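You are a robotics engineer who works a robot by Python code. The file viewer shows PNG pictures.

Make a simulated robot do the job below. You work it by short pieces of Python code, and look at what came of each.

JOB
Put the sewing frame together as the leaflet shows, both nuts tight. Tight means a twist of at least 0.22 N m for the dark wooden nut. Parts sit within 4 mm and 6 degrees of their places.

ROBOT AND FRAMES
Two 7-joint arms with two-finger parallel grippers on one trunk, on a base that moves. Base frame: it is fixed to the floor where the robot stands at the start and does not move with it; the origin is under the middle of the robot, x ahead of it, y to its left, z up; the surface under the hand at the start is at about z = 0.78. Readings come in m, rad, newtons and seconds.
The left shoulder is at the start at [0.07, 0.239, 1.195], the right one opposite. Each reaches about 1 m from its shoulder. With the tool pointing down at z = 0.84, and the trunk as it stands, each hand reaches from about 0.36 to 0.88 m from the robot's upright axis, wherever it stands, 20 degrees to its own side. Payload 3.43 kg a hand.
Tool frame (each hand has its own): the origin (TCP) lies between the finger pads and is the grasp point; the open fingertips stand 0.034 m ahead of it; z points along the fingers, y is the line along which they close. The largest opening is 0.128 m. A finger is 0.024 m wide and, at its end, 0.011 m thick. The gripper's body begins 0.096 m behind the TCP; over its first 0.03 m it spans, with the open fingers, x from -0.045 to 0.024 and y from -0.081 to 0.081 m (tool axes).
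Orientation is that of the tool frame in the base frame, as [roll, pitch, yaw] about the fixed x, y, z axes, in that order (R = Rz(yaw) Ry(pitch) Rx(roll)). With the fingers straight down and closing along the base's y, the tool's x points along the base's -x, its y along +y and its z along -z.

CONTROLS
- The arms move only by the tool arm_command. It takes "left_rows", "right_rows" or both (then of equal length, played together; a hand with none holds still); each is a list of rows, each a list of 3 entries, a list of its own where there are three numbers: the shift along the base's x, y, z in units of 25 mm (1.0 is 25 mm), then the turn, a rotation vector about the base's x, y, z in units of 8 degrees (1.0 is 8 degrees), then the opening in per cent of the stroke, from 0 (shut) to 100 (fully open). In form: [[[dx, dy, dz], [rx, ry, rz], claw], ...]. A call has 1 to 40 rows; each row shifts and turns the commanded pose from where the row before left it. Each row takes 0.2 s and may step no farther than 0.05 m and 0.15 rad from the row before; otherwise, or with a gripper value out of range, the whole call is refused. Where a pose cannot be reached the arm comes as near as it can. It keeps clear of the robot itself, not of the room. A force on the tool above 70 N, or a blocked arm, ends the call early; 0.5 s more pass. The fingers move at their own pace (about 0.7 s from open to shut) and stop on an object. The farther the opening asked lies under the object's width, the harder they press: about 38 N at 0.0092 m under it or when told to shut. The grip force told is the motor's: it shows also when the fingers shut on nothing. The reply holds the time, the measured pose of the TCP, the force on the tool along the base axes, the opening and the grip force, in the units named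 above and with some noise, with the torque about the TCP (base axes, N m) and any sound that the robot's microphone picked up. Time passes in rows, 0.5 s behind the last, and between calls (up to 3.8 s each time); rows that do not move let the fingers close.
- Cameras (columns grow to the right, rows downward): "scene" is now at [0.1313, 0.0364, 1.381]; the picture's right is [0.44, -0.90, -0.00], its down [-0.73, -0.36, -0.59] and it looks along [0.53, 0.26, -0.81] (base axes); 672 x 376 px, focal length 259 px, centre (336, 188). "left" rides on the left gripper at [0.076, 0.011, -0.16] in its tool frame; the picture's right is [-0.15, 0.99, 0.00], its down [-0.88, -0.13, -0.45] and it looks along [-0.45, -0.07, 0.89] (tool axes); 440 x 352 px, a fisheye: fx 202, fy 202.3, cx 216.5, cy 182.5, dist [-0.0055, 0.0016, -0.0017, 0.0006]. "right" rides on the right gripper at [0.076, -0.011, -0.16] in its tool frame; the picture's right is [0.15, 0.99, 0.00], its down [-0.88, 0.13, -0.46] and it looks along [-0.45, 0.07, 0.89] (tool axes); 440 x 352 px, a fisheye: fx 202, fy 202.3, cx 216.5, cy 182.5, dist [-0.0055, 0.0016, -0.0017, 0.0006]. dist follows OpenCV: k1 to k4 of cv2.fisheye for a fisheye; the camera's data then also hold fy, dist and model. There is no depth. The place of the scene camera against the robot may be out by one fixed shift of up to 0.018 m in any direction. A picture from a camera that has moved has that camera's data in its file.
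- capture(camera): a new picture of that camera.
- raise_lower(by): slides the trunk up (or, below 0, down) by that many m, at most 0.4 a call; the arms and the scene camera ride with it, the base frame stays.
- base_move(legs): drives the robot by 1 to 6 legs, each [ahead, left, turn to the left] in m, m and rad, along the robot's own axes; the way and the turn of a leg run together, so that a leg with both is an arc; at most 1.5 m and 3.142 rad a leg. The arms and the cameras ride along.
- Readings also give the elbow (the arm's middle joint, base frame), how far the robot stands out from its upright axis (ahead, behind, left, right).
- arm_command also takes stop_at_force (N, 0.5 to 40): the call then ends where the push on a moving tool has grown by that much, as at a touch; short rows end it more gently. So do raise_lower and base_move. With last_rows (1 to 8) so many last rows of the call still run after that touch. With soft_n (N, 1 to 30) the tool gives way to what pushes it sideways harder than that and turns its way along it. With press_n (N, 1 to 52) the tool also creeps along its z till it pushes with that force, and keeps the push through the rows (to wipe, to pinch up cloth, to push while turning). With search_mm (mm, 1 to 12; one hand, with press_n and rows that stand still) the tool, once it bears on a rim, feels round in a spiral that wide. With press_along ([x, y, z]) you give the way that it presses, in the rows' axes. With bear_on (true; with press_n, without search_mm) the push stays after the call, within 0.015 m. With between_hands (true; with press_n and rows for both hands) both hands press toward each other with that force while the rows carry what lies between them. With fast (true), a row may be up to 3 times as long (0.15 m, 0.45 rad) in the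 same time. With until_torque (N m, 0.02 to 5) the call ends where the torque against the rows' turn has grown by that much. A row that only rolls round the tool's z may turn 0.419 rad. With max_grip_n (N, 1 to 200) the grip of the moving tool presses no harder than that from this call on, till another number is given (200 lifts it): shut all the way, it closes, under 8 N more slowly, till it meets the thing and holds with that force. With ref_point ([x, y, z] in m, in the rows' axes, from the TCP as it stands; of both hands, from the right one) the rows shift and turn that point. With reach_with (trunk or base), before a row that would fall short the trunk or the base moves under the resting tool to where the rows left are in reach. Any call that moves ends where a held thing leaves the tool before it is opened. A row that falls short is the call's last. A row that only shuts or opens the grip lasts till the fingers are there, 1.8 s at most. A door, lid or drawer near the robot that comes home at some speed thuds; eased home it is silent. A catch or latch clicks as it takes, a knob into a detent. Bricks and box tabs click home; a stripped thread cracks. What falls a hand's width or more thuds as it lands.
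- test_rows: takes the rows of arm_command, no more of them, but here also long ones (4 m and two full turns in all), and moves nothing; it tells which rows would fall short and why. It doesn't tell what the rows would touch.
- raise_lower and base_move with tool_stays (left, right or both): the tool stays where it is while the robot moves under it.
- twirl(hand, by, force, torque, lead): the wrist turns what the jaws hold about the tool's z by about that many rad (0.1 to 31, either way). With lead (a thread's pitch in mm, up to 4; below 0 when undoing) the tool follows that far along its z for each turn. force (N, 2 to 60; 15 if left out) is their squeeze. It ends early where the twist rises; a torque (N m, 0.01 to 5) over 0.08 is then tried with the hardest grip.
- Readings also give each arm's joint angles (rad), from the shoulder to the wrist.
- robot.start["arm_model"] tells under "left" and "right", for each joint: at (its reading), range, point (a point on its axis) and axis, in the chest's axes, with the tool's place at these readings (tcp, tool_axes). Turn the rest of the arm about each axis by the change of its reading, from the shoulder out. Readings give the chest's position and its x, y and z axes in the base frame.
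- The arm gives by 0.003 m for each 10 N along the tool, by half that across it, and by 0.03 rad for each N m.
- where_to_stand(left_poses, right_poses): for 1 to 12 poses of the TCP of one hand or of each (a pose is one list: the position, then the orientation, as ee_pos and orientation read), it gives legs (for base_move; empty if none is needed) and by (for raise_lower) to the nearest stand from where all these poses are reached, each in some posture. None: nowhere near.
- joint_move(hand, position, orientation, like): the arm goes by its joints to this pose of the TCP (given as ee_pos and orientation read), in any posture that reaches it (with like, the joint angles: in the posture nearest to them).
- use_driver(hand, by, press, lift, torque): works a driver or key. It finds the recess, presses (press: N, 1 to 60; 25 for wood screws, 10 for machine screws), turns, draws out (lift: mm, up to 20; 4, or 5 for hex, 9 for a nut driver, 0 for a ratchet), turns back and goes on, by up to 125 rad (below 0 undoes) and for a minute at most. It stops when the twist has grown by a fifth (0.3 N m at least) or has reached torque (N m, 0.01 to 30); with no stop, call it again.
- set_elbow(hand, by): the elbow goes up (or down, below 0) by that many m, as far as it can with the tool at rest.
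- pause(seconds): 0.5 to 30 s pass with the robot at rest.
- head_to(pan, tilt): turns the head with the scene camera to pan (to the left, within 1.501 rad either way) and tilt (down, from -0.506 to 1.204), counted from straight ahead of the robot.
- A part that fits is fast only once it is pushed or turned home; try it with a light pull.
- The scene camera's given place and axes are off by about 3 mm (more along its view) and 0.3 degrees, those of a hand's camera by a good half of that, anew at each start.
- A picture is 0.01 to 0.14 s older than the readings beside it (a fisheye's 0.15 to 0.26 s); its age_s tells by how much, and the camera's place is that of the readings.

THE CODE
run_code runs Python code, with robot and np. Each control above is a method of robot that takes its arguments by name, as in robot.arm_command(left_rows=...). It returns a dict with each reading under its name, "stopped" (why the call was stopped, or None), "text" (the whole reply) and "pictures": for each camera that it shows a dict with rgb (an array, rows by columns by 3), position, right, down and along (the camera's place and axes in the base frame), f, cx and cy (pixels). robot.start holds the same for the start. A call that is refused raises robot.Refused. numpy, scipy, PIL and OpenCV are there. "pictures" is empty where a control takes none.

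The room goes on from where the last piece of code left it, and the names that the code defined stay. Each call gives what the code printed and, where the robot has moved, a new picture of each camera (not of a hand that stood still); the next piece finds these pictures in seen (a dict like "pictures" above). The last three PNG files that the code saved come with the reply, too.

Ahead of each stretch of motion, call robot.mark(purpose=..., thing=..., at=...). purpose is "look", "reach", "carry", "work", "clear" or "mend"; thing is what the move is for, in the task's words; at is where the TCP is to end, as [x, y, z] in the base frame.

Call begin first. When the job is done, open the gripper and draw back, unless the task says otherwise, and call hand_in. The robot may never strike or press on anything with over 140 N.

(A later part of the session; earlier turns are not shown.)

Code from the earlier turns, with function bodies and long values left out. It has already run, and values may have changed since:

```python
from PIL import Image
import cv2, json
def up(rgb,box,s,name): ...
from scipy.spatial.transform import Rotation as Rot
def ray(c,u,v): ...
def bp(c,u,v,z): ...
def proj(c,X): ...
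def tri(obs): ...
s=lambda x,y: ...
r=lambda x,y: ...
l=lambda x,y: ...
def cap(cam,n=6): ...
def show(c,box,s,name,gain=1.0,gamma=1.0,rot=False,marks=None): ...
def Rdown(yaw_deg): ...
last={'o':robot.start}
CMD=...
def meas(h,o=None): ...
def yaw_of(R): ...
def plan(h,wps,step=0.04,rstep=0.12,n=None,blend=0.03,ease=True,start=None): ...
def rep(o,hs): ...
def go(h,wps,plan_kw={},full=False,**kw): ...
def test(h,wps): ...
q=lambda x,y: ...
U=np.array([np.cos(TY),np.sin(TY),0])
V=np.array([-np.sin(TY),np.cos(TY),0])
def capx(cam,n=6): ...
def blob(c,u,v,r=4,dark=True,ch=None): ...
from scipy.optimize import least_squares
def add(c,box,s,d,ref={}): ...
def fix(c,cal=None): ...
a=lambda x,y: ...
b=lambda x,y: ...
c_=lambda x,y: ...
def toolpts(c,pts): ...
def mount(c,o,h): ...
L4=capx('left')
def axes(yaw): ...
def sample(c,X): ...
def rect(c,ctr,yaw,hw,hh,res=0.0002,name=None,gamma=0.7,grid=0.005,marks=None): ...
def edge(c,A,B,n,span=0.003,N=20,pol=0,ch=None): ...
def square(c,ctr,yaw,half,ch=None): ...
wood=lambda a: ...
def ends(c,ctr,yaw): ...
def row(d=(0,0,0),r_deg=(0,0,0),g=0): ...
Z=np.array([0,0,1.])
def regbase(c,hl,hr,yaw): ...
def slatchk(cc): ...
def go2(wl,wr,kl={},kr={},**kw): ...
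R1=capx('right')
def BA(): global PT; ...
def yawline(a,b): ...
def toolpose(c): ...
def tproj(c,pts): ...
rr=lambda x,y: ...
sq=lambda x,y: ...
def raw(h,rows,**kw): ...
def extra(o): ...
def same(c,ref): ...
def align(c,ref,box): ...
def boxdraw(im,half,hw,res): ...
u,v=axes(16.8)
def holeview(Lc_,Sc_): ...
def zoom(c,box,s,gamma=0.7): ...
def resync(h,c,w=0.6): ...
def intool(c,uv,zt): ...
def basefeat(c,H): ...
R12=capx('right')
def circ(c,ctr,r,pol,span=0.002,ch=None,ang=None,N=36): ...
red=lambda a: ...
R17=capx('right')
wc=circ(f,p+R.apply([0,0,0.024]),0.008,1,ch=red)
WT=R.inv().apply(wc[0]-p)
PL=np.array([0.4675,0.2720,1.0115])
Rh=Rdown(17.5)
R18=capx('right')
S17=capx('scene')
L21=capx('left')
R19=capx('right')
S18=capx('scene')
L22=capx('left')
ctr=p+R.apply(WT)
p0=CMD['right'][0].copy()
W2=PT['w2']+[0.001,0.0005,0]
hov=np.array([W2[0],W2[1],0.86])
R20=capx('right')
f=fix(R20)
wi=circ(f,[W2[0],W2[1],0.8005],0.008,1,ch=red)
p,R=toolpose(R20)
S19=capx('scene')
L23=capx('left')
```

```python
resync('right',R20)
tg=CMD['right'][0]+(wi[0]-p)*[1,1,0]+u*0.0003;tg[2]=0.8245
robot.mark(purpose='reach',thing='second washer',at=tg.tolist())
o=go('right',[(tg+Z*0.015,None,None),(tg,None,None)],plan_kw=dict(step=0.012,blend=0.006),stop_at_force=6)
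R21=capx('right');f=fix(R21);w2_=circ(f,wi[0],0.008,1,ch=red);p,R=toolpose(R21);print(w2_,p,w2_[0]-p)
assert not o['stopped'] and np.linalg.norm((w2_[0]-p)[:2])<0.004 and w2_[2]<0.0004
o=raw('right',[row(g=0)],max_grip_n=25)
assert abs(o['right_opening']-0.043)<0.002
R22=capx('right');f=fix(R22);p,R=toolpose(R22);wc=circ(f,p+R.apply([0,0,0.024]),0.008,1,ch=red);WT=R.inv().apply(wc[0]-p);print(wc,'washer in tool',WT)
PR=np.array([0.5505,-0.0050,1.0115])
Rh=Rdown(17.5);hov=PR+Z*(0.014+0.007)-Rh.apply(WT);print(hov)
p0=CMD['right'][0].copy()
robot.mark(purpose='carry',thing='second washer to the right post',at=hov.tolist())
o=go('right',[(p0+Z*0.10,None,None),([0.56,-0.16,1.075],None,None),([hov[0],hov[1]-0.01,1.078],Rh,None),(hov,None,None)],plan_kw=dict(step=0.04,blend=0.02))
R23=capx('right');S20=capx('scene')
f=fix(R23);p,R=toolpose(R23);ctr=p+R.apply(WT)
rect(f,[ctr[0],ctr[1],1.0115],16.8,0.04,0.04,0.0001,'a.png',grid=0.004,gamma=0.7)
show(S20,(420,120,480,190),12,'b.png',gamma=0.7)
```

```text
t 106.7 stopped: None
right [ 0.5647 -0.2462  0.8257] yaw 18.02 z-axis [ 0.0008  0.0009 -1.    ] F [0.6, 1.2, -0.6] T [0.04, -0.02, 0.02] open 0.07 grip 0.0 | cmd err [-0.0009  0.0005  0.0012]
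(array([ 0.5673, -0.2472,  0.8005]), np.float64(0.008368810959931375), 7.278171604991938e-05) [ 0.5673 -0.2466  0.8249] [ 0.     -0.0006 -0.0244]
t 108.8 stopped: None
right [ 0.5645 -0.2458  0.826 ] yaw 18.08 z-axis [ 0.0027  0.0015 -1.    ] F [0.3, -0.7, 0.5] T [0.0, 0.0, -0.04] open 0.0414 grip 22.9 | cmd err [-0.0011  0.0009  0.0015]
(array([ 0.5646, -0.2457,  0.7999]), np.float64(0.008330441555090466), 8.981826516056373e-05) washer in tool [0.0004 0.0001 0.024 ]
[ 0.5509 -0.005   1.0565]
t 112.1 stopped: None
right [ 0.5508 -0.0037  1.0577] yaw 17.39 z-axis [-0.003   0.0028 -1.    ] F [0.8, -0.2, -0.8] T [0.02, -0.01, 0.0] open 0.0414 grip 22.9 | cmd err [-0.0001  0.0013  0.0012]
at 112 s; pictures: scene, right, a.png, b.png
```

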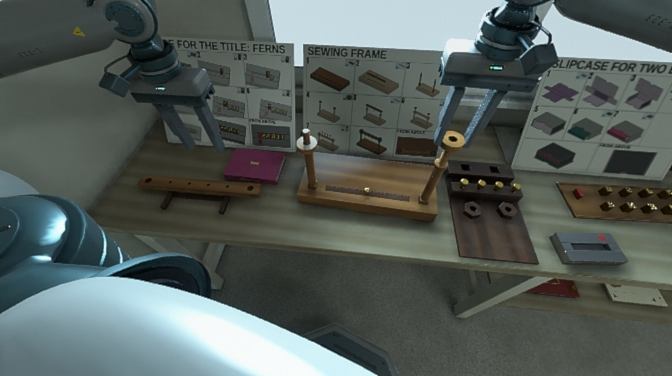

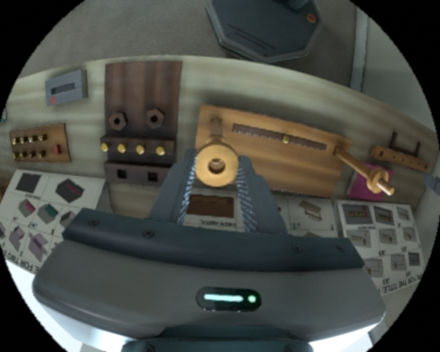

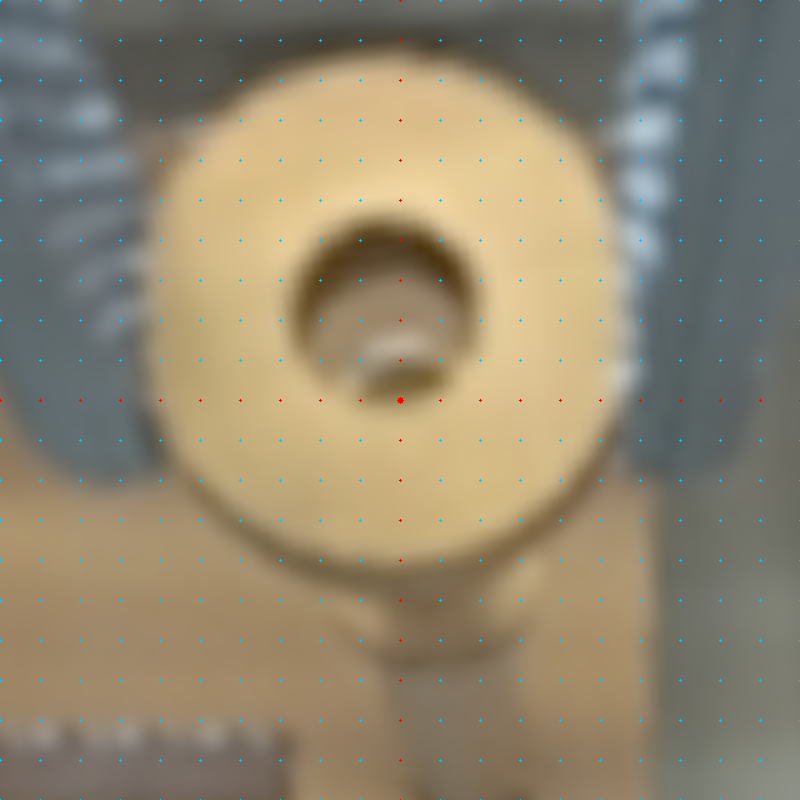

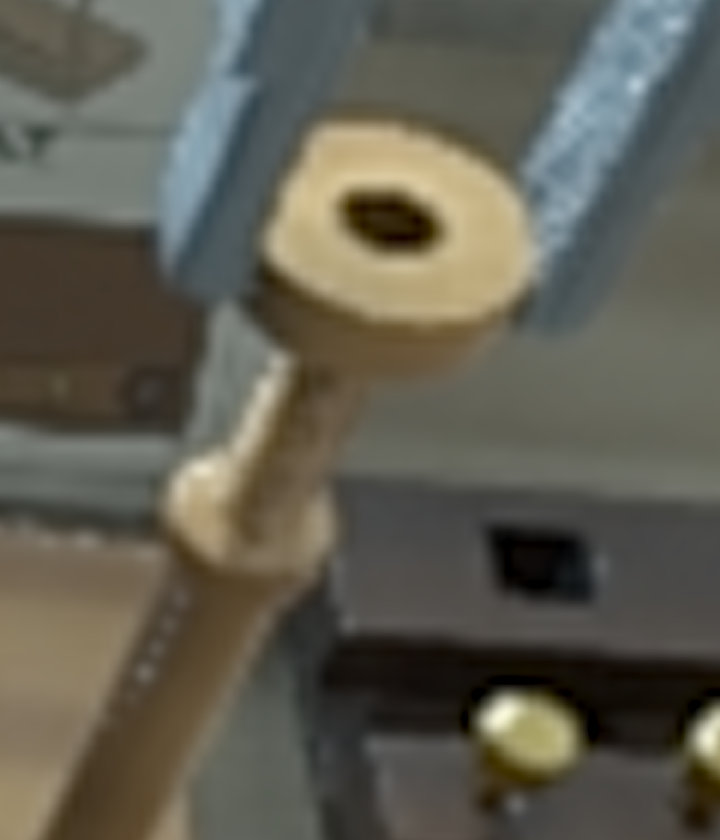

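```python
robot.mark(purpose='carry',thing='second washer down onto the collar',at=[0.5495,-0.0045,1.0])
d=-u*0.0016-v*0.0003
o=raw('right',[row(d*0.6-Z*0.001),row(d*0.4-Z*0.002)]+[row(-Z*0.003)]*3+[row(-Z*0.005)]*10,stop_at_force=4)
R24=capx('right');S21=capx('scene')
f=fix(R24);p,R=toolpose(R24);ctr=p+R.apply(WT)
rect(f,[ctr[0],ctr[1],1.0115],16.8,0.04,0.04,0.00012,'a.png',grid=0.004,gamma=0.7)
show(S21,(420,120,480,190),10,'b.png',gamma=0.7)
```

```text
t 115.7 stopped: stopped in row 15 (right hand): the force on the tool changed by as much as was asked; the commanded pose now lies on the row's line, as far along as the tool got
right [ 0.5495 -0.0039  1.0025] yaw 17.39 z-axis [-0.0024  0.0009 -1.    ] F [0.2, 0.4, 1.0] T [0.0, 0.02, -0.02] open 0.0414 grip 22.8 | cmd err [0. 0. 0.]
at 116 s; pictures: scene, right, a.png, b.png
```

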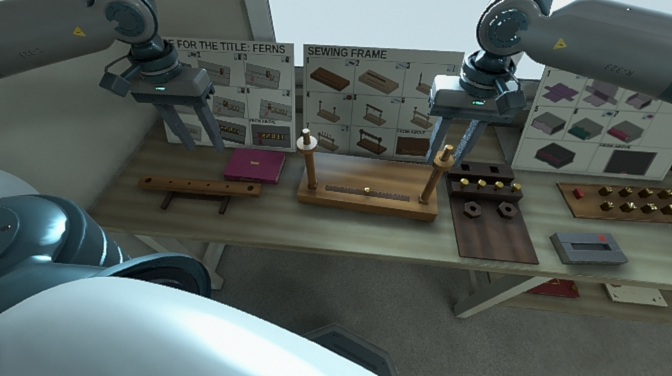

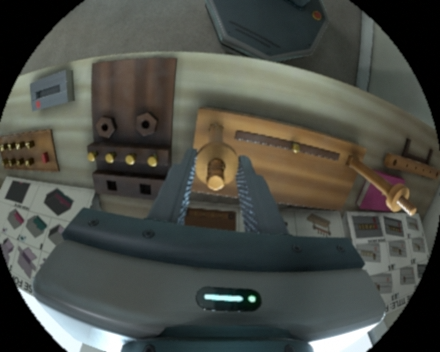

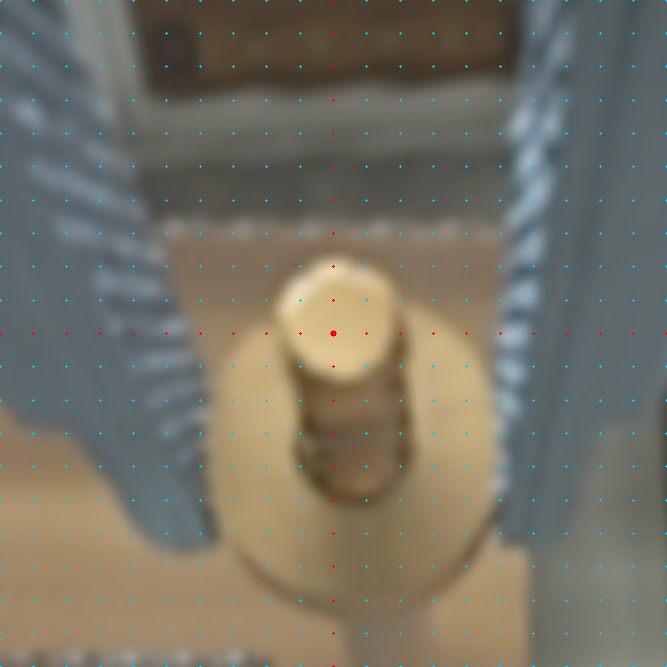

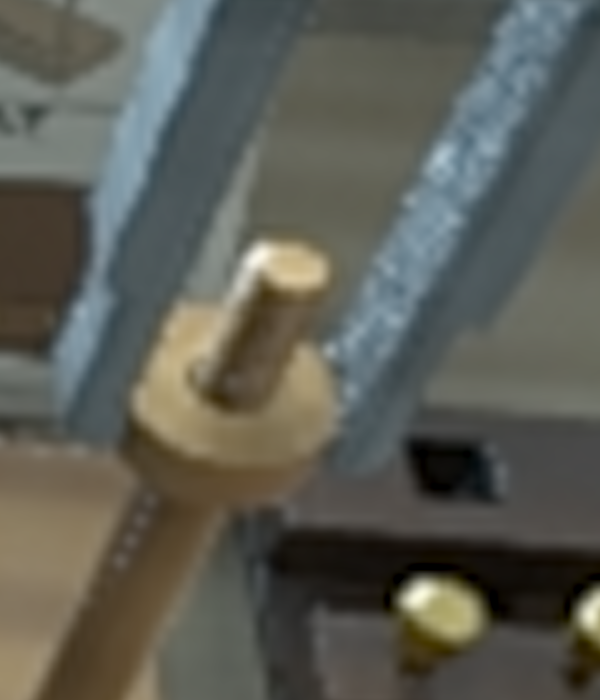

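```python
AM=robot.start['arm_model']
def FK(h,q):
    m=AM[h];Rr=Rot.identity();t=np.zeros(3);pts=[]
    for i in range(7):
        pt=np.array(m['point'][i]);ax=np.array(m['axis'][i]);ax=ax/np.linalg.norm(ax)
        pw=Rr.apply(pt)+t;pts.append(pw)
        Ri=Rot.from_rotvec(Rr.apply(ax)*(q[i]-m['at'][i]));t=Ri.apply(t-pw)+pw;Rr=Ri*Rr
    ch=np.array([0.005,-0.0005,1.194]);Rc_=Rot.from_rotvec([0,0.0035,0])
    return Rc_.apply(Rr.apply(m['tcp'])+t)+ch,Rc_*Rr*Rot.from_matrix(np.array(m['tool_axes']).T),Rc_.apply(np.array(pts))+ch
def IK(h,p,R,q0,ez=None):
    rg=np.array(AM[h]['range'])
    def r_(q):
        pp,RR,pts=FK(h,q);e=[(pp-p)*100,(RR*R.inv()).as_rotvec()*30,(q-q0)*0.01]
        if ez is not None: e.append([(pts[3][2]-ez)*10])
        return np.concatenate(e)
    return least_squares(r_,np.clip(q0,rg[:,0]+.02,rg[:,1]-.02),bounds=(rg[:,0]+.01,rg[:,1]-.01)).x
qL=np.array(last['o']['left_joint angles']);print(FK('left',qL)[0],FK('left',qL)[2][3],last['o']['left_ee_pos'],last['o']['left_elbow'])
ub,vb=axes(20.8);BC=(PT['b0']+PT['b5'])/2;G=BC-vb*0.025
hovL=np.array([G[0],G[1],0.90])
qT=IK('left',hovL,Rdown(110.8),np.array([0.4,1.9,-0.9,2.2,-1.47,1.0,-0.7]),ez=1.33);print(G,qT)
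for s_ in np.linspace(0,1,6):
    pp,RR,pts=FK('left',qL+(qT-qL)*s_);print(pp,round(yaw_of(RR)),pts[3],round(pts[3]@V,3))
qH=IK('left',hovL,Rdown(110.8),qL+[0,0,0,0,0,0,1.57],ez=1.15);print('level elbow v',FK('left',qH)[2][3]@V)
f=fix(R12);hv=[bp(f,120+x/7,90+y/7,0.8045) for x,y in [(617,672),(733,655),(810,735),(775,828),(665,850),(588,775)]]
cc=np.mean(hv,0);print(cc,[ (round(np.linalg.norm(x-cc),4),round(np.degrees(np.arctan2(*(x-cc)[[1,0]]))%60,1)) for x in hv])
rect(f,PT['n1'],0,0.035,0.035,0.0001,'a.png',grid=0,gamma=0.6);rect(fix(R1),PT['n2'],0,0.035,0.035,0.0001,'b.png',grid=0,gamma=0.6)
```

```text
[0.3657 0.4751 0.998 ] [0.0898 0.6689 1.2001] [0.3686, 0.4763, 0.9967] [0.0905, 0.6695, 1.2015]
[0.3498 0.5332 0.8101] [ 0.008   1.9307 -0.5204  2.211  -1.5603  0.9554 -0.6692]
[0.3657 0.4751 0.998 ] 20 [0.0898 0.6689 1.2001] 0.598
[0.3562 0.486  0.9684] 41 [0.0654 0.669  1.2114] 0.606
[0.3475 0.5013 0.9462] 61 [0.0501 0.6669 1.2355] 0.61
[0.3424 0.5173 0.9298] 80 [0.0489 0.6625 1.2677] 0.606
[0.343  0.5295 0.9159] 96 [0.0644 0.6557 1.3016] 0.594
[0.3498 0.5332 0.9   ] 111 [0.0969 0.6464 1.33  ] 0.574
level elbow v 0.6124626525218232
[ 0.596  -0.1306  0.8045] [(np.float64(0.0241), np.float64(6.3)), (np.float64(0.0229), np.float64(10.1)), (np.float64(0.0221), np.float64(7.7)), (np.float64(0.0235), np.float64(8.1)), (np.float64(0.0237), np.float64(10.1)), (np.float64(0.0222), np.float64(8.2))]
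at 116 s; pictures: a.png, b.png
```

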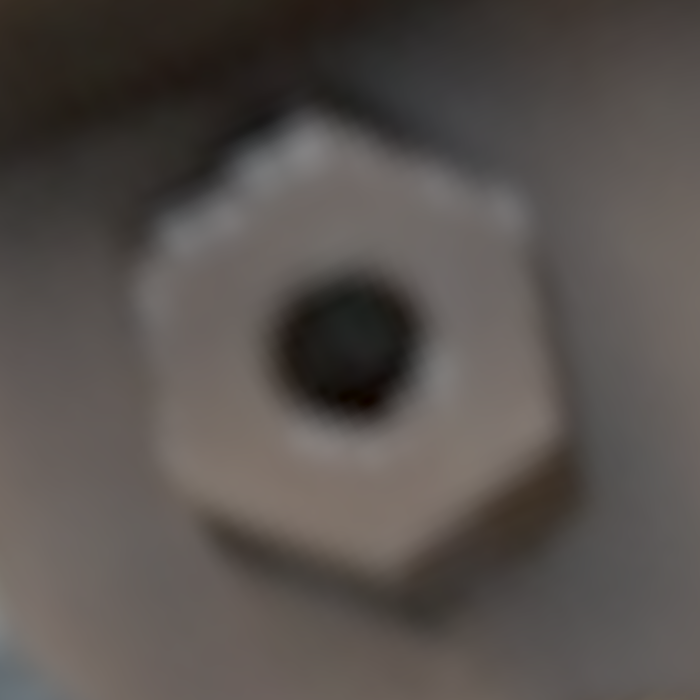

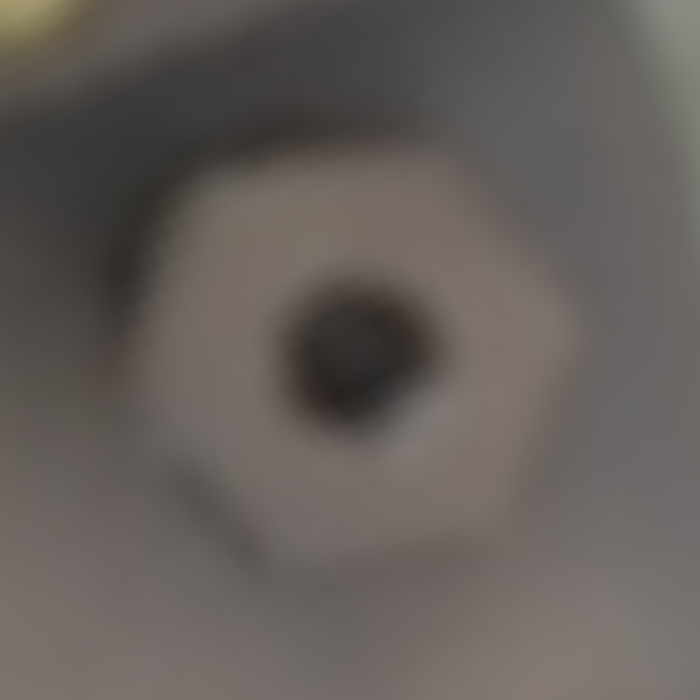

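```python
waitR=U*0.45+V*-0.35+Z*1.08
robot.mark(purpose='clear',thing='second washer',at=waitR.tolist())
o=raw('right',[row(g=52)])
CMD['right'][0]=np.array([0.5495,-0.0042,1.002]);p0=CMD['right'][0].copy()
o=go('right',[(p0+Z*0.08,None,None),(waitR,Rdown(35),50)],plan_kw=dict(step=0.04,blend=0.025))
robot.mark(purpose='reach',thing='crossbar',at=hovL.tolist())
o=robot.joint_move(hand='left',position=hovL.tolist(),orientation=Rdown(110.8).as_euler('xyz').tolist(),like=qT.tolist());last['o']=o
CMD['left'][0]=hovL.copy();CMD['left'][1]=Rdown(110.8);rep(o,['left']);extra(o);print(o['left_elbow'],np.array(o['left_elbow'])@V,o['left_joint angles'])
L24=capx('left');S22=capx('scene');R25=capx('right')
f=fix(L24);rect(f,BC,20.8,0.19,0.05,0.0003,'a.png',grid=0.01)
show(R25,(270,110,440,260),7,'b.png',gamma=0.7);show(S22,(280,110,480,225),6.5,'c.png',gamma=0.7)
```

```text
t 116.6 stopped: None
right [ 0.5492 -0.0041  1.0025] yaw 17.34 z-axis [-0.0021 -0.     -1.    ] F [-0.1, -0.1, 0.5] T [0.03, 0.02, -0.02] open 0.066 grip 0.0 | cmd err [-0.0003 -0.0002  0.    ]
t 119.0 stopped: None
right [ 0.5427 -0.1765  1.0793] yaw 35.16 z-axis [-0.0005 -0.0011 -1.    ] F [-1.1, -0.4, 0.6] T [0.0, 0.01, 0.0] open 0.0644 grip 0.1 | cmd err [ 0.0001 -0.0015 -0.0007]
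t 123.4 stopped: None
left [0.3492 0.5339 0.8999] yaw 110.84 z-axis [-0.0039 -0.0026 -1.    ] F [-0.6, -0.9, -0.1] T [0.01, -0.02, 0.05] open 0.0575 grip 0.0 | cmd err [-0.0006  0.0007 -0.0001]
[0.0908, 0.6468, 1.3337] 0.5767377581103549 [0.026, 1.934, -0.538, 2.22, -1.56, 0.953, -0.667]
at 123 s; pictures: scene, right, left, a.png, b.png, c.png
```

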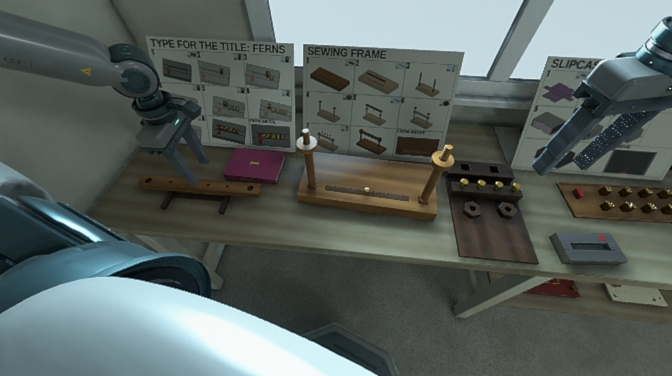

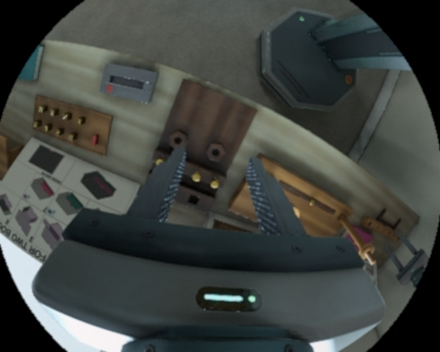

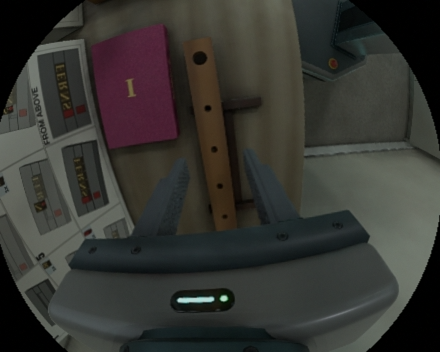

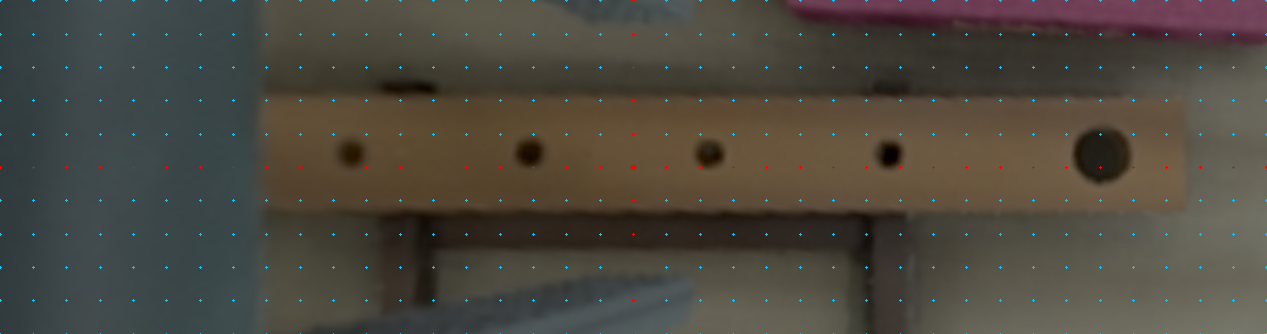

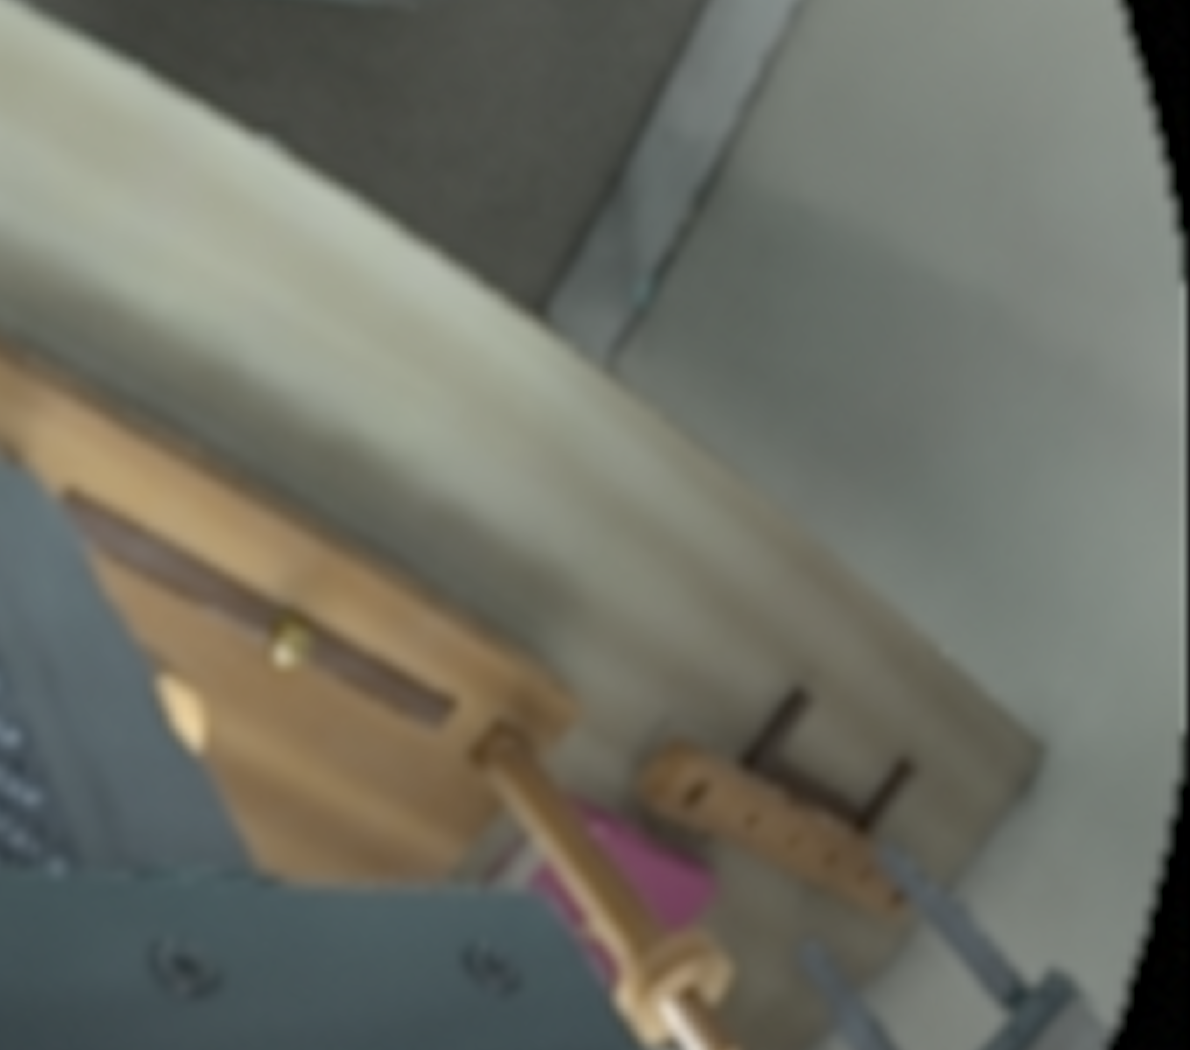

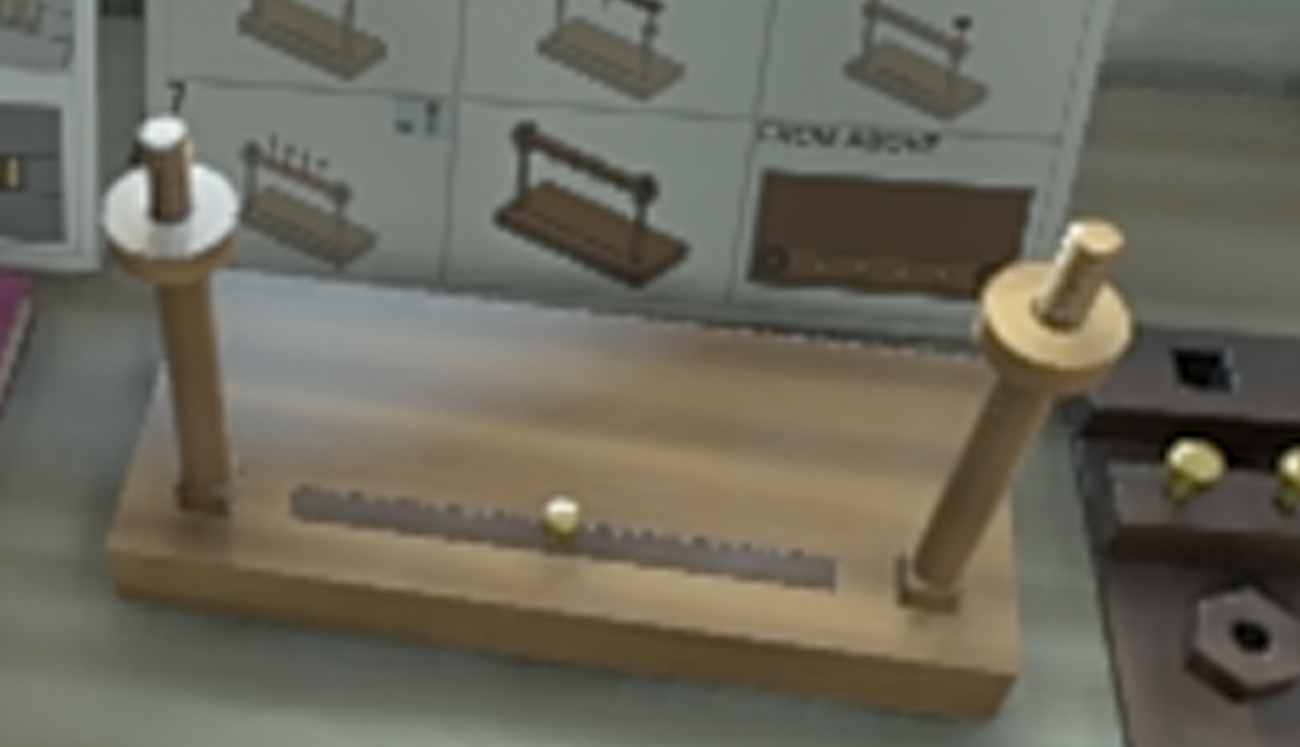

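```python
print('knob in tool (held)',intool(L4,(214.9,166.9),0.026))
gm=intool(L24,((185+183.5)/2,159),0.034)
f=fix(L24);p,R=toolpose(L24)
def barholes(f,ctr,yaw,z,ss=(-0.1446,-0.0808,-0.027,0.027,0.0808)):
    uu,vv=axes(yaw);out=[]
    for s_ in ss:
        c0=np.array([ctr[0],ctr[1],z])+vv*s_
        px=blob(f,*proj(f,c0),r=(0.0135 if abs(s_)>0.1 else 0.008)*202/np.linalg.norm(c0-f['position']))
        out.append(circ(f,bp(f,*px,z),0.0085 if abs(s_)>0.1 else 0.004,1,ch=red,span=0.0015))
    return out
BH=barholes(f,BC+ub*0.004+vb*0.004,20.8,0.810)
for b_ in BH: print(b_,R.inv().apply(b_[0]-p))
print(yawline(BH[4][0],BH[0][0]),yaw_of(R))
```

```text
knob in tool (held) [-0.0002 -0.002   0.026 ]
(array([0.3942, 0.4265, 0.81  ]), np.float64(0.008581317923315939), 0.00017941077056266835) [ 0.1162 -0.0038  0.0906]
(array([0.3716, 0.4864, 0.81  ]), np.float64(0.003893059609407563), 9.918038092175296e-05) [ 0.0522 -0.004   0.0904]
(array([0.3527, 0.5367, 0.81  ]), np.float64(0.004166018156170076), 0.0001128140616457203) [-0.0016 -0.0042  0.0903]
(array([0.3337, 0.5874, 0.81  ]), np.float64(0.00402300958553499), 8.501690225566054e-05) [-0.0557 -0.0044  0.0901]
(array([0.3144, 0.6373, 0.81  ]), np.float64(0.0038016938258017413), 8.022608456326671e-05) [-0.1092 -0.0042  0.09  ]
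(0.2253, 20.72) 110.81086289808853
at 123 s; pictures: none, as the robot has not moved
```

```python
tg=CMD['left'][0]+ub*0.002;tg[2]=0.8295
robot.mark(purpose='reach',thing='crossbar',at=tg.tolist())
o=go('left',[(tg+Z*0.022,None,None)],plan_kw=dict(step=0.025))
o=go('left',[(tg,None,None)],plan_kw=dict(step=0.011),stop_at_force=6)
print(o['left_elbow'],np.array(o['left_elbow'])@V)
L25=capx('left');f=fix(L25);p,R=toolpose(L25)
BH=barholes(f,BC+ub*0.004+vb*0.004,20.8,0.810,ss=(-0.1446,-0.0808,-0.027))
T=[R.inv().apply(b_[0]-p) for b_ in BH];print(T)
assert not o['stopped'] and abs(T[2][1]+0.002)<0.003
o=raw('left',[row(g=0)],max_grip_n=200)
L26=capx('left');show(L26,(140,10,300,240),4.5,'a.png',gamma=0.7)
```

```text
t 124.9 stopped: None
left [0.3516 0.5346 0.851 ] yaw 110.84 z-axis [-0.0011 -0.0015 -1.    ] F [0.5, -0.1, -0.1] T [-0.01, 0.0, 0.03] open 0.0575 grip 0.0 | cmd err [-0.      0.0006 -0.0005]
t 126.5 stopped: None
left [0.3516 0.5349 0.8288] yaw 110.84 z-axis [-0.0011 -0.0015 -1.    ] F [0.7, 0.1, -0.5] T [-0.02, 0.01, 0.0] open 0.0575 grip 0.0 | cmd err [-0.      0.0009 -0.0007]
[0.1067, 0.6616, 1.2631] 0.5852070886191081
[array([ 0.116 , -0.0014,  0.0187]), array([ 0.0524, -0.0016,  0.0185]), array([-0.0012, -0.0019,  0.0183])]
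t 127.0 stopped: None
left [0.3518 0.5352 0.8288] yaw 110.84 z-axis [-0.0011 -0.0015 -1.    ] F [-0.3, -0.2, 1.1] T [0.05, -0.02, -0.02] open 0.0338 grip 38.1 | cmd err [ 0.0002  0.0012 -0.0007]
at 127 s; pictures: scene, left, a.png
```

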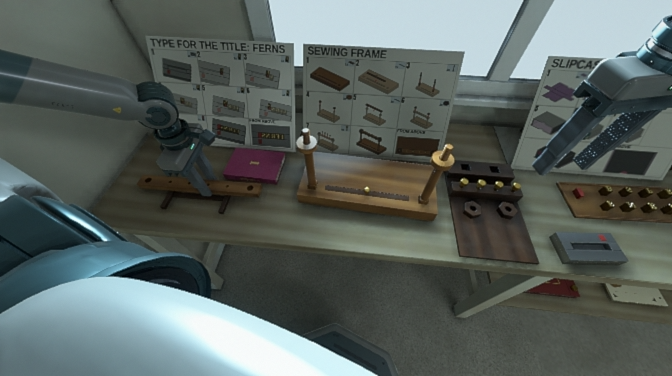

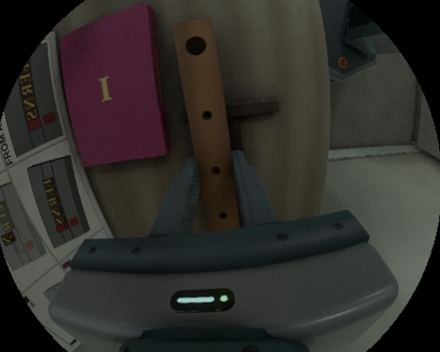

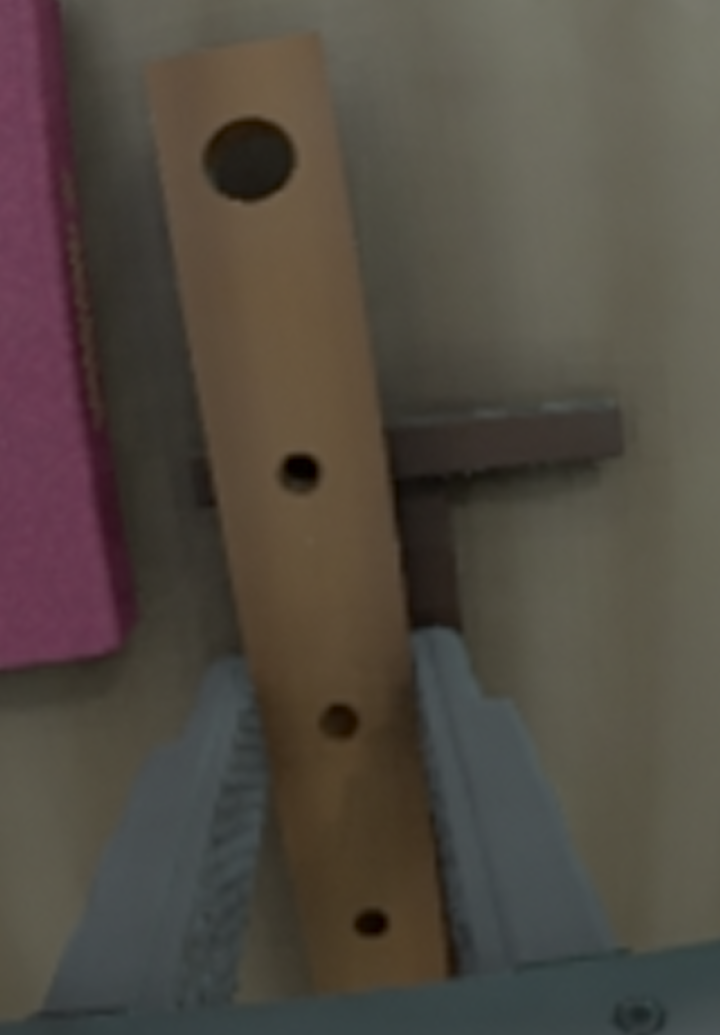

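```python
f=fix(L26);p,R=toolpose(L26);BH=barholes(f,BC+ub*0.004+vb*0.004,20.8,0.810,ss=(-0.1446,-0.0808,-0.027,0.027))
T=[R.inv().apply(b_[0]-p) for b_ in BH];print(T)
PR=np.array([0.5497,-0.0045,1.0115]);PL=np.array([0.4670,0.2725,1.0115]);yb=yawline(PL,PR)[1];print(yawline(PL,PR))
uu,vv=axes(yb);hov=PR+vv*T[0][0];hov[2]=1.059;Rb=Rdown(90+yb)
p0=CMD['left'][0].copy()
wps=[(p0+Z*0.04,None,None),(p0+Z*0.20-vb*0.04+ub*0.004,None,None),(p0+Z*0.255-vb*0.09+ub*0.008,None,None),([hov[0],hov[1]+0.01,1.084],Rb,None),(hov,None,None)]
print(robot.test_rows(left_rows=plan('left',wps,step=0.035,blend=0.022)[0])['text'])
robot.mark(purpose='carry',thing='crossbar to the posts',at=hov.tolist())
o=go('left',wps,plan_kw=dict(step=0.035,blend=0.022));print(o['left_elbow'],o['left_joint angles'])
L27=capx('left');S23=capx('scene');R26=capx('right')
f=fix(L27);p,R=toolpose(L27);hc=p+R.apply(T[0])
rect(f,[hc[0],hc[1],1.0115],yb,0.04,0.04,0.0001,'a.png',grid=0.004,gamma=0.6)
show(R26,(270,150,440,290),7,'b.png',gamma=0.7);show(S23,(280,100,480,200),6.5,'c.png',gamma=0.7)
```

```text
[array([ 0.1165, -0.0012,  0.0187]), array([ 0.0528, -0.0015,  0.0185]), array([-0.0007, -0.0017,  0.0183]), array([-0.054 , -0.0018,  0.0181])]
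(0.2891, 16.62)
every row is in reach
t 135.8 stopped: None
left [0.5172 0.107  1.0594] yaw 107.00 z-axis [-0.0006 -0.0033 -1.    ] F [-0.3, 0.0, -1.0] T [-0.04, -0.03, 0.01] open 0.0338 grip 38.1 | cmd err [ 0.0008 -0.0001  0.0004]
[0.4413, 0.4395, 1.278] [1.787, 0.555, -1.552, 2.007, -1.353, 1.611, 0.183]
at 136 s; pictures: scene, left, a.png, b.png, c.png
```

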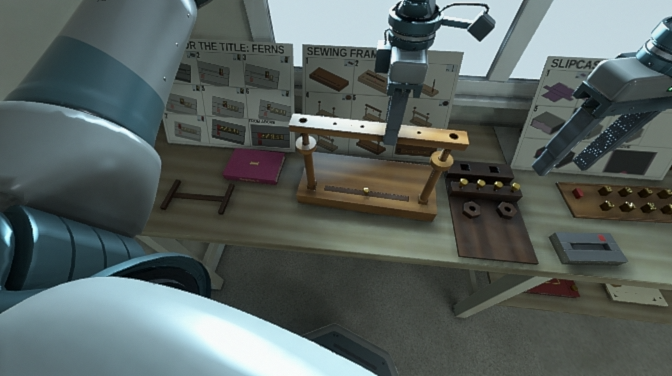

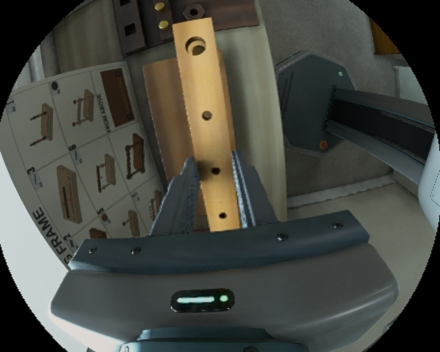

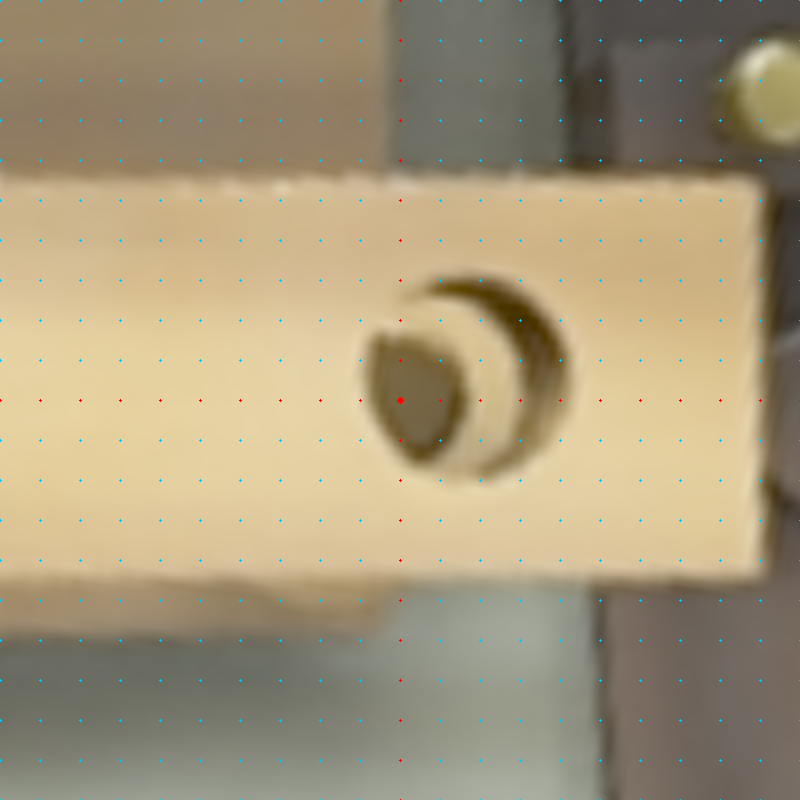

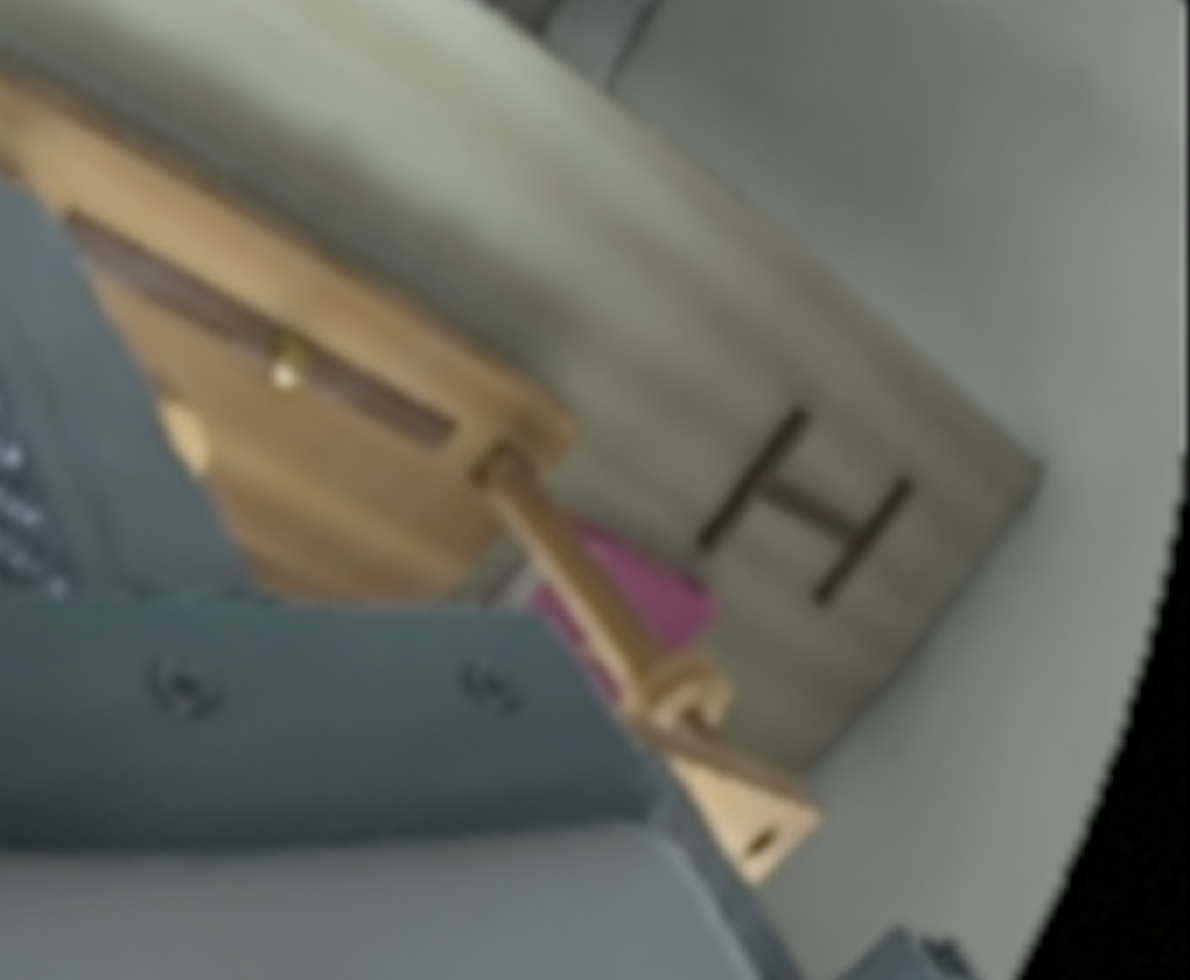

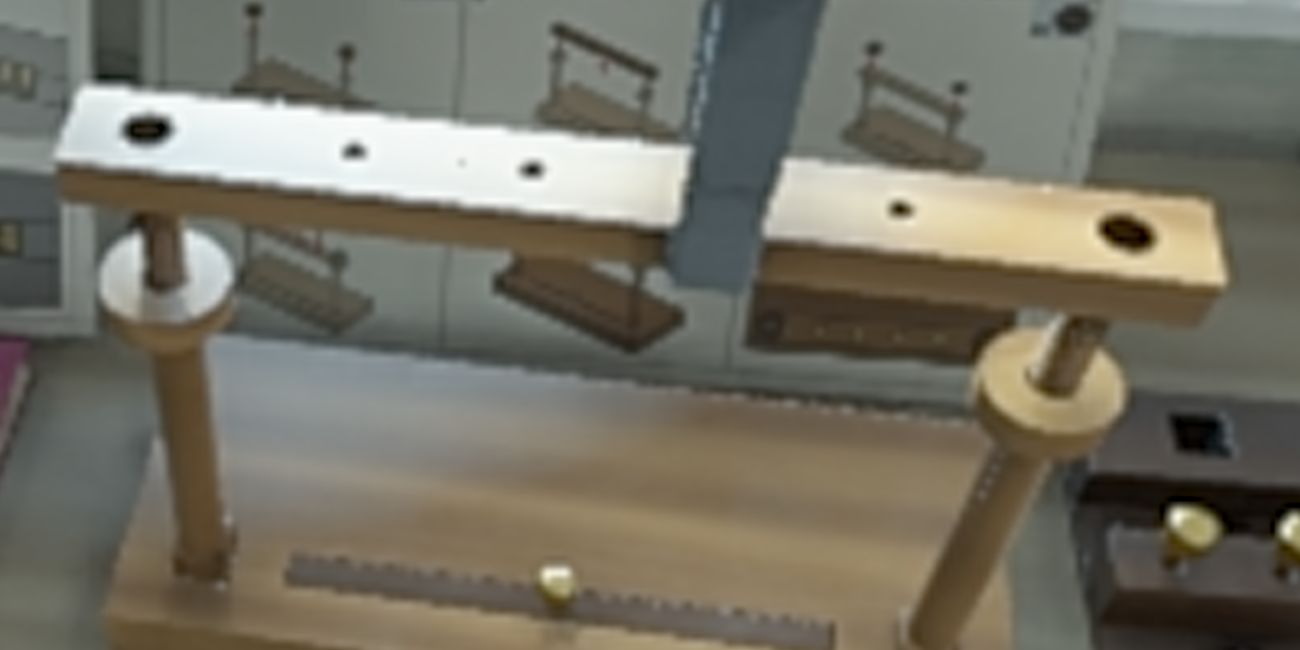

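```python
gray=lambda a:a.mean(2)
f22,f23=fix(S22),fix(S23)
def scene_top(f,px,r=0.0075,z=1.0115): return circ(f,bp(f,*px,z),r,-1,ch=gray,span=0.002)
tL=scene_top(f22,(280+162/6.5,110+133/6.5));tR=scene_top(f22,(280+1093/6.5,110+238/6.5));print(tL,tR)
def washer(f,P0,ang): return circ(f,[P0[0],P0[1],0.977],0.022,-1,ch=gray,span=0.003,ang=ang)
wL2,wL3=washer(f22,tL[0],(80,310)),washer(f23,tL[0],(80,310));wR2,wR3=washer(f22,tR[0],(60,290)),washer(f23,tR[0],(60,290));print(wL2,wL3,wR2,wR3,sep='\n')
rodL=tL[0]+wL3[0]-wL2[0];rodR=tR[0]+wR3[0]-wR2[0];print(rodL,rodR,yawline(rodL,rodR))
p,R=toolpose(L27);dirn=(T[3]-T[0]);dirn/=np.linalg.norm(dirn);TL=T[0]+dirn*0.2892
HRw,HLw=p+R.apply(T[0]),p+R.apply(TL);print(HRw,HLw,yawline(HLw,HRw))
hs=[circ(f23,bp(f23,280+x/6.5,100+y/6.5,z),0.0085,1,ch=gray) for x,y,z in((148,129,HLw[2]),(1127,233,HRw[2]))];print(hs,yawline(hs[0][0],hs[1][0]))
print('left rod - hole (u,v)',(rodL-hs[0][0])@np.c_[uu,vv],' right',(rodR-hs[1][0])@np.c_[uu,vv])
f=fix(L27);rr_=circ(f,[hc[0],hc[1],1.0115]+vv*0.0007,0.0075,1,ch=gray,span=0.0015,ang=(-120+yb,10+yb));print(rr_,(rr_[0]-hc)@np.c_[uu,vv])
hh=circ(f,hc,0.0085,1,ch=gray,span=0.0015,ang=(-170+yb,10+yb));print(hh,hh[0]-hc)
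f26=fix(R26);print(tri([(f26,270+762/7,150+842/7),(f23,280+148/6.5,100+129/6.5)]),tri([(f26,270+688/7,150+706/7),(f23,*proj(f23,wL3[0]))]))
show(R26,(350,235,400,285),20,'a.png',gamma=0.8,marks=list(proj(f26,[wL3[0],rodL,hs[0][0]])))
```

```text
code15:27: RuntimeWarning: invalid value encountered in scalar divide
  return (w*ds).sum()/w.sum()
(array([0.4675, 0.2709, 1.0115]), np.float64(0.006589696661902624), 0.00033336147914332664) (array([ 0.5518, -0.0071,  1.0115]), np.float64(0.006799066192704362), 0.0006073380508146673)
(array([0.4679, 0.2719, 0.977 ]), np.float64(0.022582644125390197), 0.00036088225000248034)
(array([0.468 , 0.2719, 0.977 ]), np.float64(0.022406362419607497), 0.0003938052699234522)
(array([ 0.5513, -0.0068,  0.977 ]), np.float64(0.022657852026459268), 0.0003251933105246399)
(array([ 0.5512, -0.0067,  0.977 ]), np.float64(0.022522498673397683), 0.000495087393548255)
[0.4677 0.2709 1.0115] [ 0.5517 -0.007   1.0115] (0.2904, 16.82)
[ 0.5519 -0.0034  1.0413] [0.469  0.2737 1.0414] (0.2892, 16.66)
[(array([0.4653, 0.2695, 1.0414]), np.float64(0.00756130189813315), 0.0003584029684977773), (array([ 0.5495, -0.0077,  1.0413]), np.float64(0.008123892340494402), 0.000248083705352479)] (0.2897, 16.89)
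left rod - hole (u,v) [0.0027 0.0007]  right [0.0023 0.0001]
(array([ 0.5525, -0.0041,  1.0115]), np.float64(0.006067639819744895), 0.00014485629806548197) [ 0.0004 -0.0008]
(array([ 0.5519, -0.0033,  1.0413]), np.float64(0.008757967644112376), 8.719057580200351e-05) [0.0001 0.0001 0.    ]
(array([0.4671, 0.2702, 1.0414]), [array([ 0. , -0.5]), array([-0.1, -0.6])]) (array([0.4637, 0.2688, 0.9801]), [array([-0. ,  0.6]), array([0.1, 0.7])])
at 136 s; pictures: a.png
```

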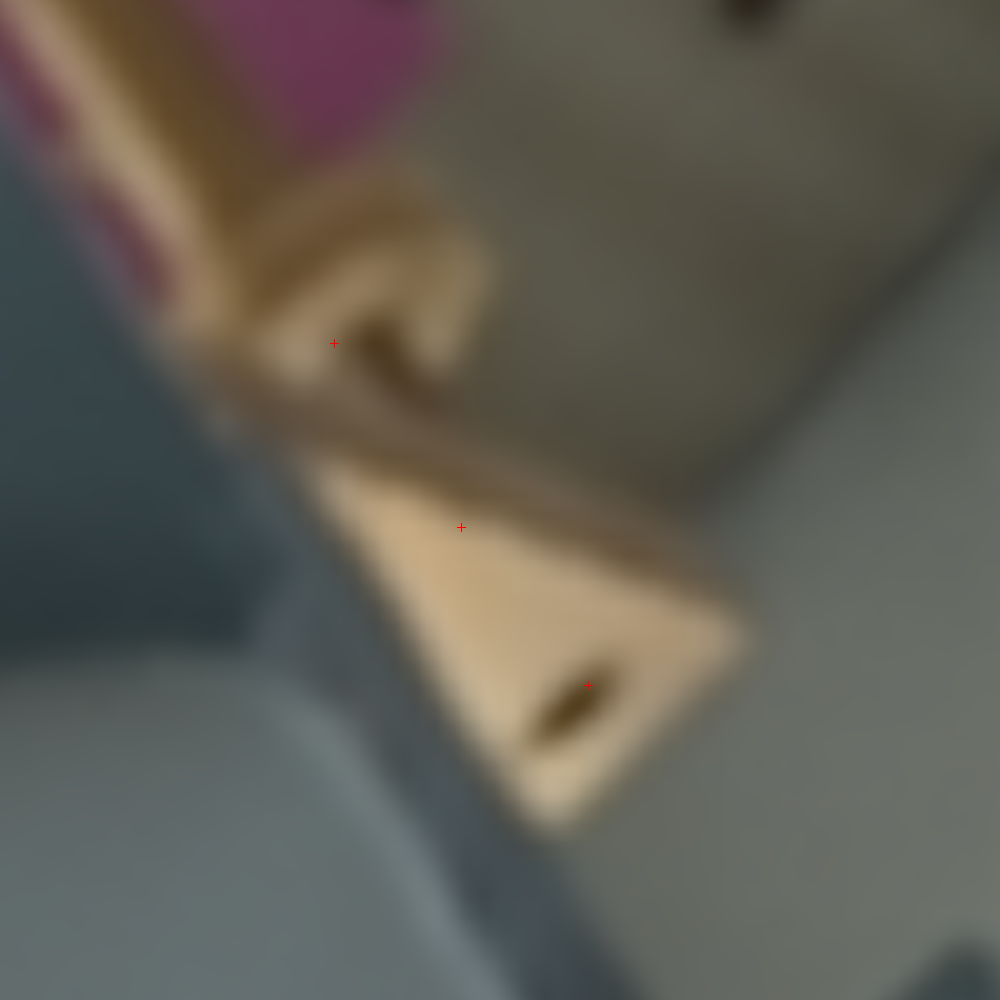

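```python
f=fix(L27);p,R=toolpose(L27)
for t_ in T:
    w=p+R.apply(t_);c_=circ(f,w,0.0085 if t_[0]>0.1 else 0.004,1,ch=gray,span=0.0015);print(R.inv().apply(c_[0]-w),c_[1:])
f25=fix(R25)
def mark(im,box,s,pts,col=(255,0,0)):
    im=np.ascontiguousarray(im)
    for m in pts:
        q_=(np.array(m)-box[:2])*s;cv2.circle(im,(int(round(q_[0])),int(round(q_[1]))),1,col,-1)
    return im
def ring(c0,r,n=40): 
    A=np.linspace(0,2*np.pi,n,endpoint=False);return np.array(c0)+r*np.c_[np.cos(A),np.sin(A),0*A]
box=(352,238,392,280);s_=16
a1=mark(zoom(R25,box,s_,0.8),box,s_,proj(f25,np.vstack([ring(wL3[0],0.022),ring(rodL,0.0075,20)])))
a2=mark(zoom(R26,box,s_,0.8),box,s_,proj(f26,np.vstack([ring(wL3[0],0.022),ring([rodL[0],rodL[1],1.040],0.0085,20)])))
Image.fromarray(np.hstack([a1,a2])).save('a.png')
print(f25['position'],f26['position'])
```

```text
[-0.0001 -0.0001 -0.    ] (np.float64(0.008767513282071584), 0.0002439354099494659)
[ 0.0001 -0.      0.    ] (np.float64(0.0042475086938904005), 7.25319444326768e-05)
[-0.0002  0.     -0.    ] (np.float64(0.00394358756313685), 0.0002664445784764138)
[-0.0002 -0.0002 -0.    ] (np.float64(0.003978801238486434), 0.00011328831115967291)
[ 0.4887 -0.2294  1.2403] [ 0.4885 -0.231   1.241 ]
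at 136 s; pictures: a.png
```

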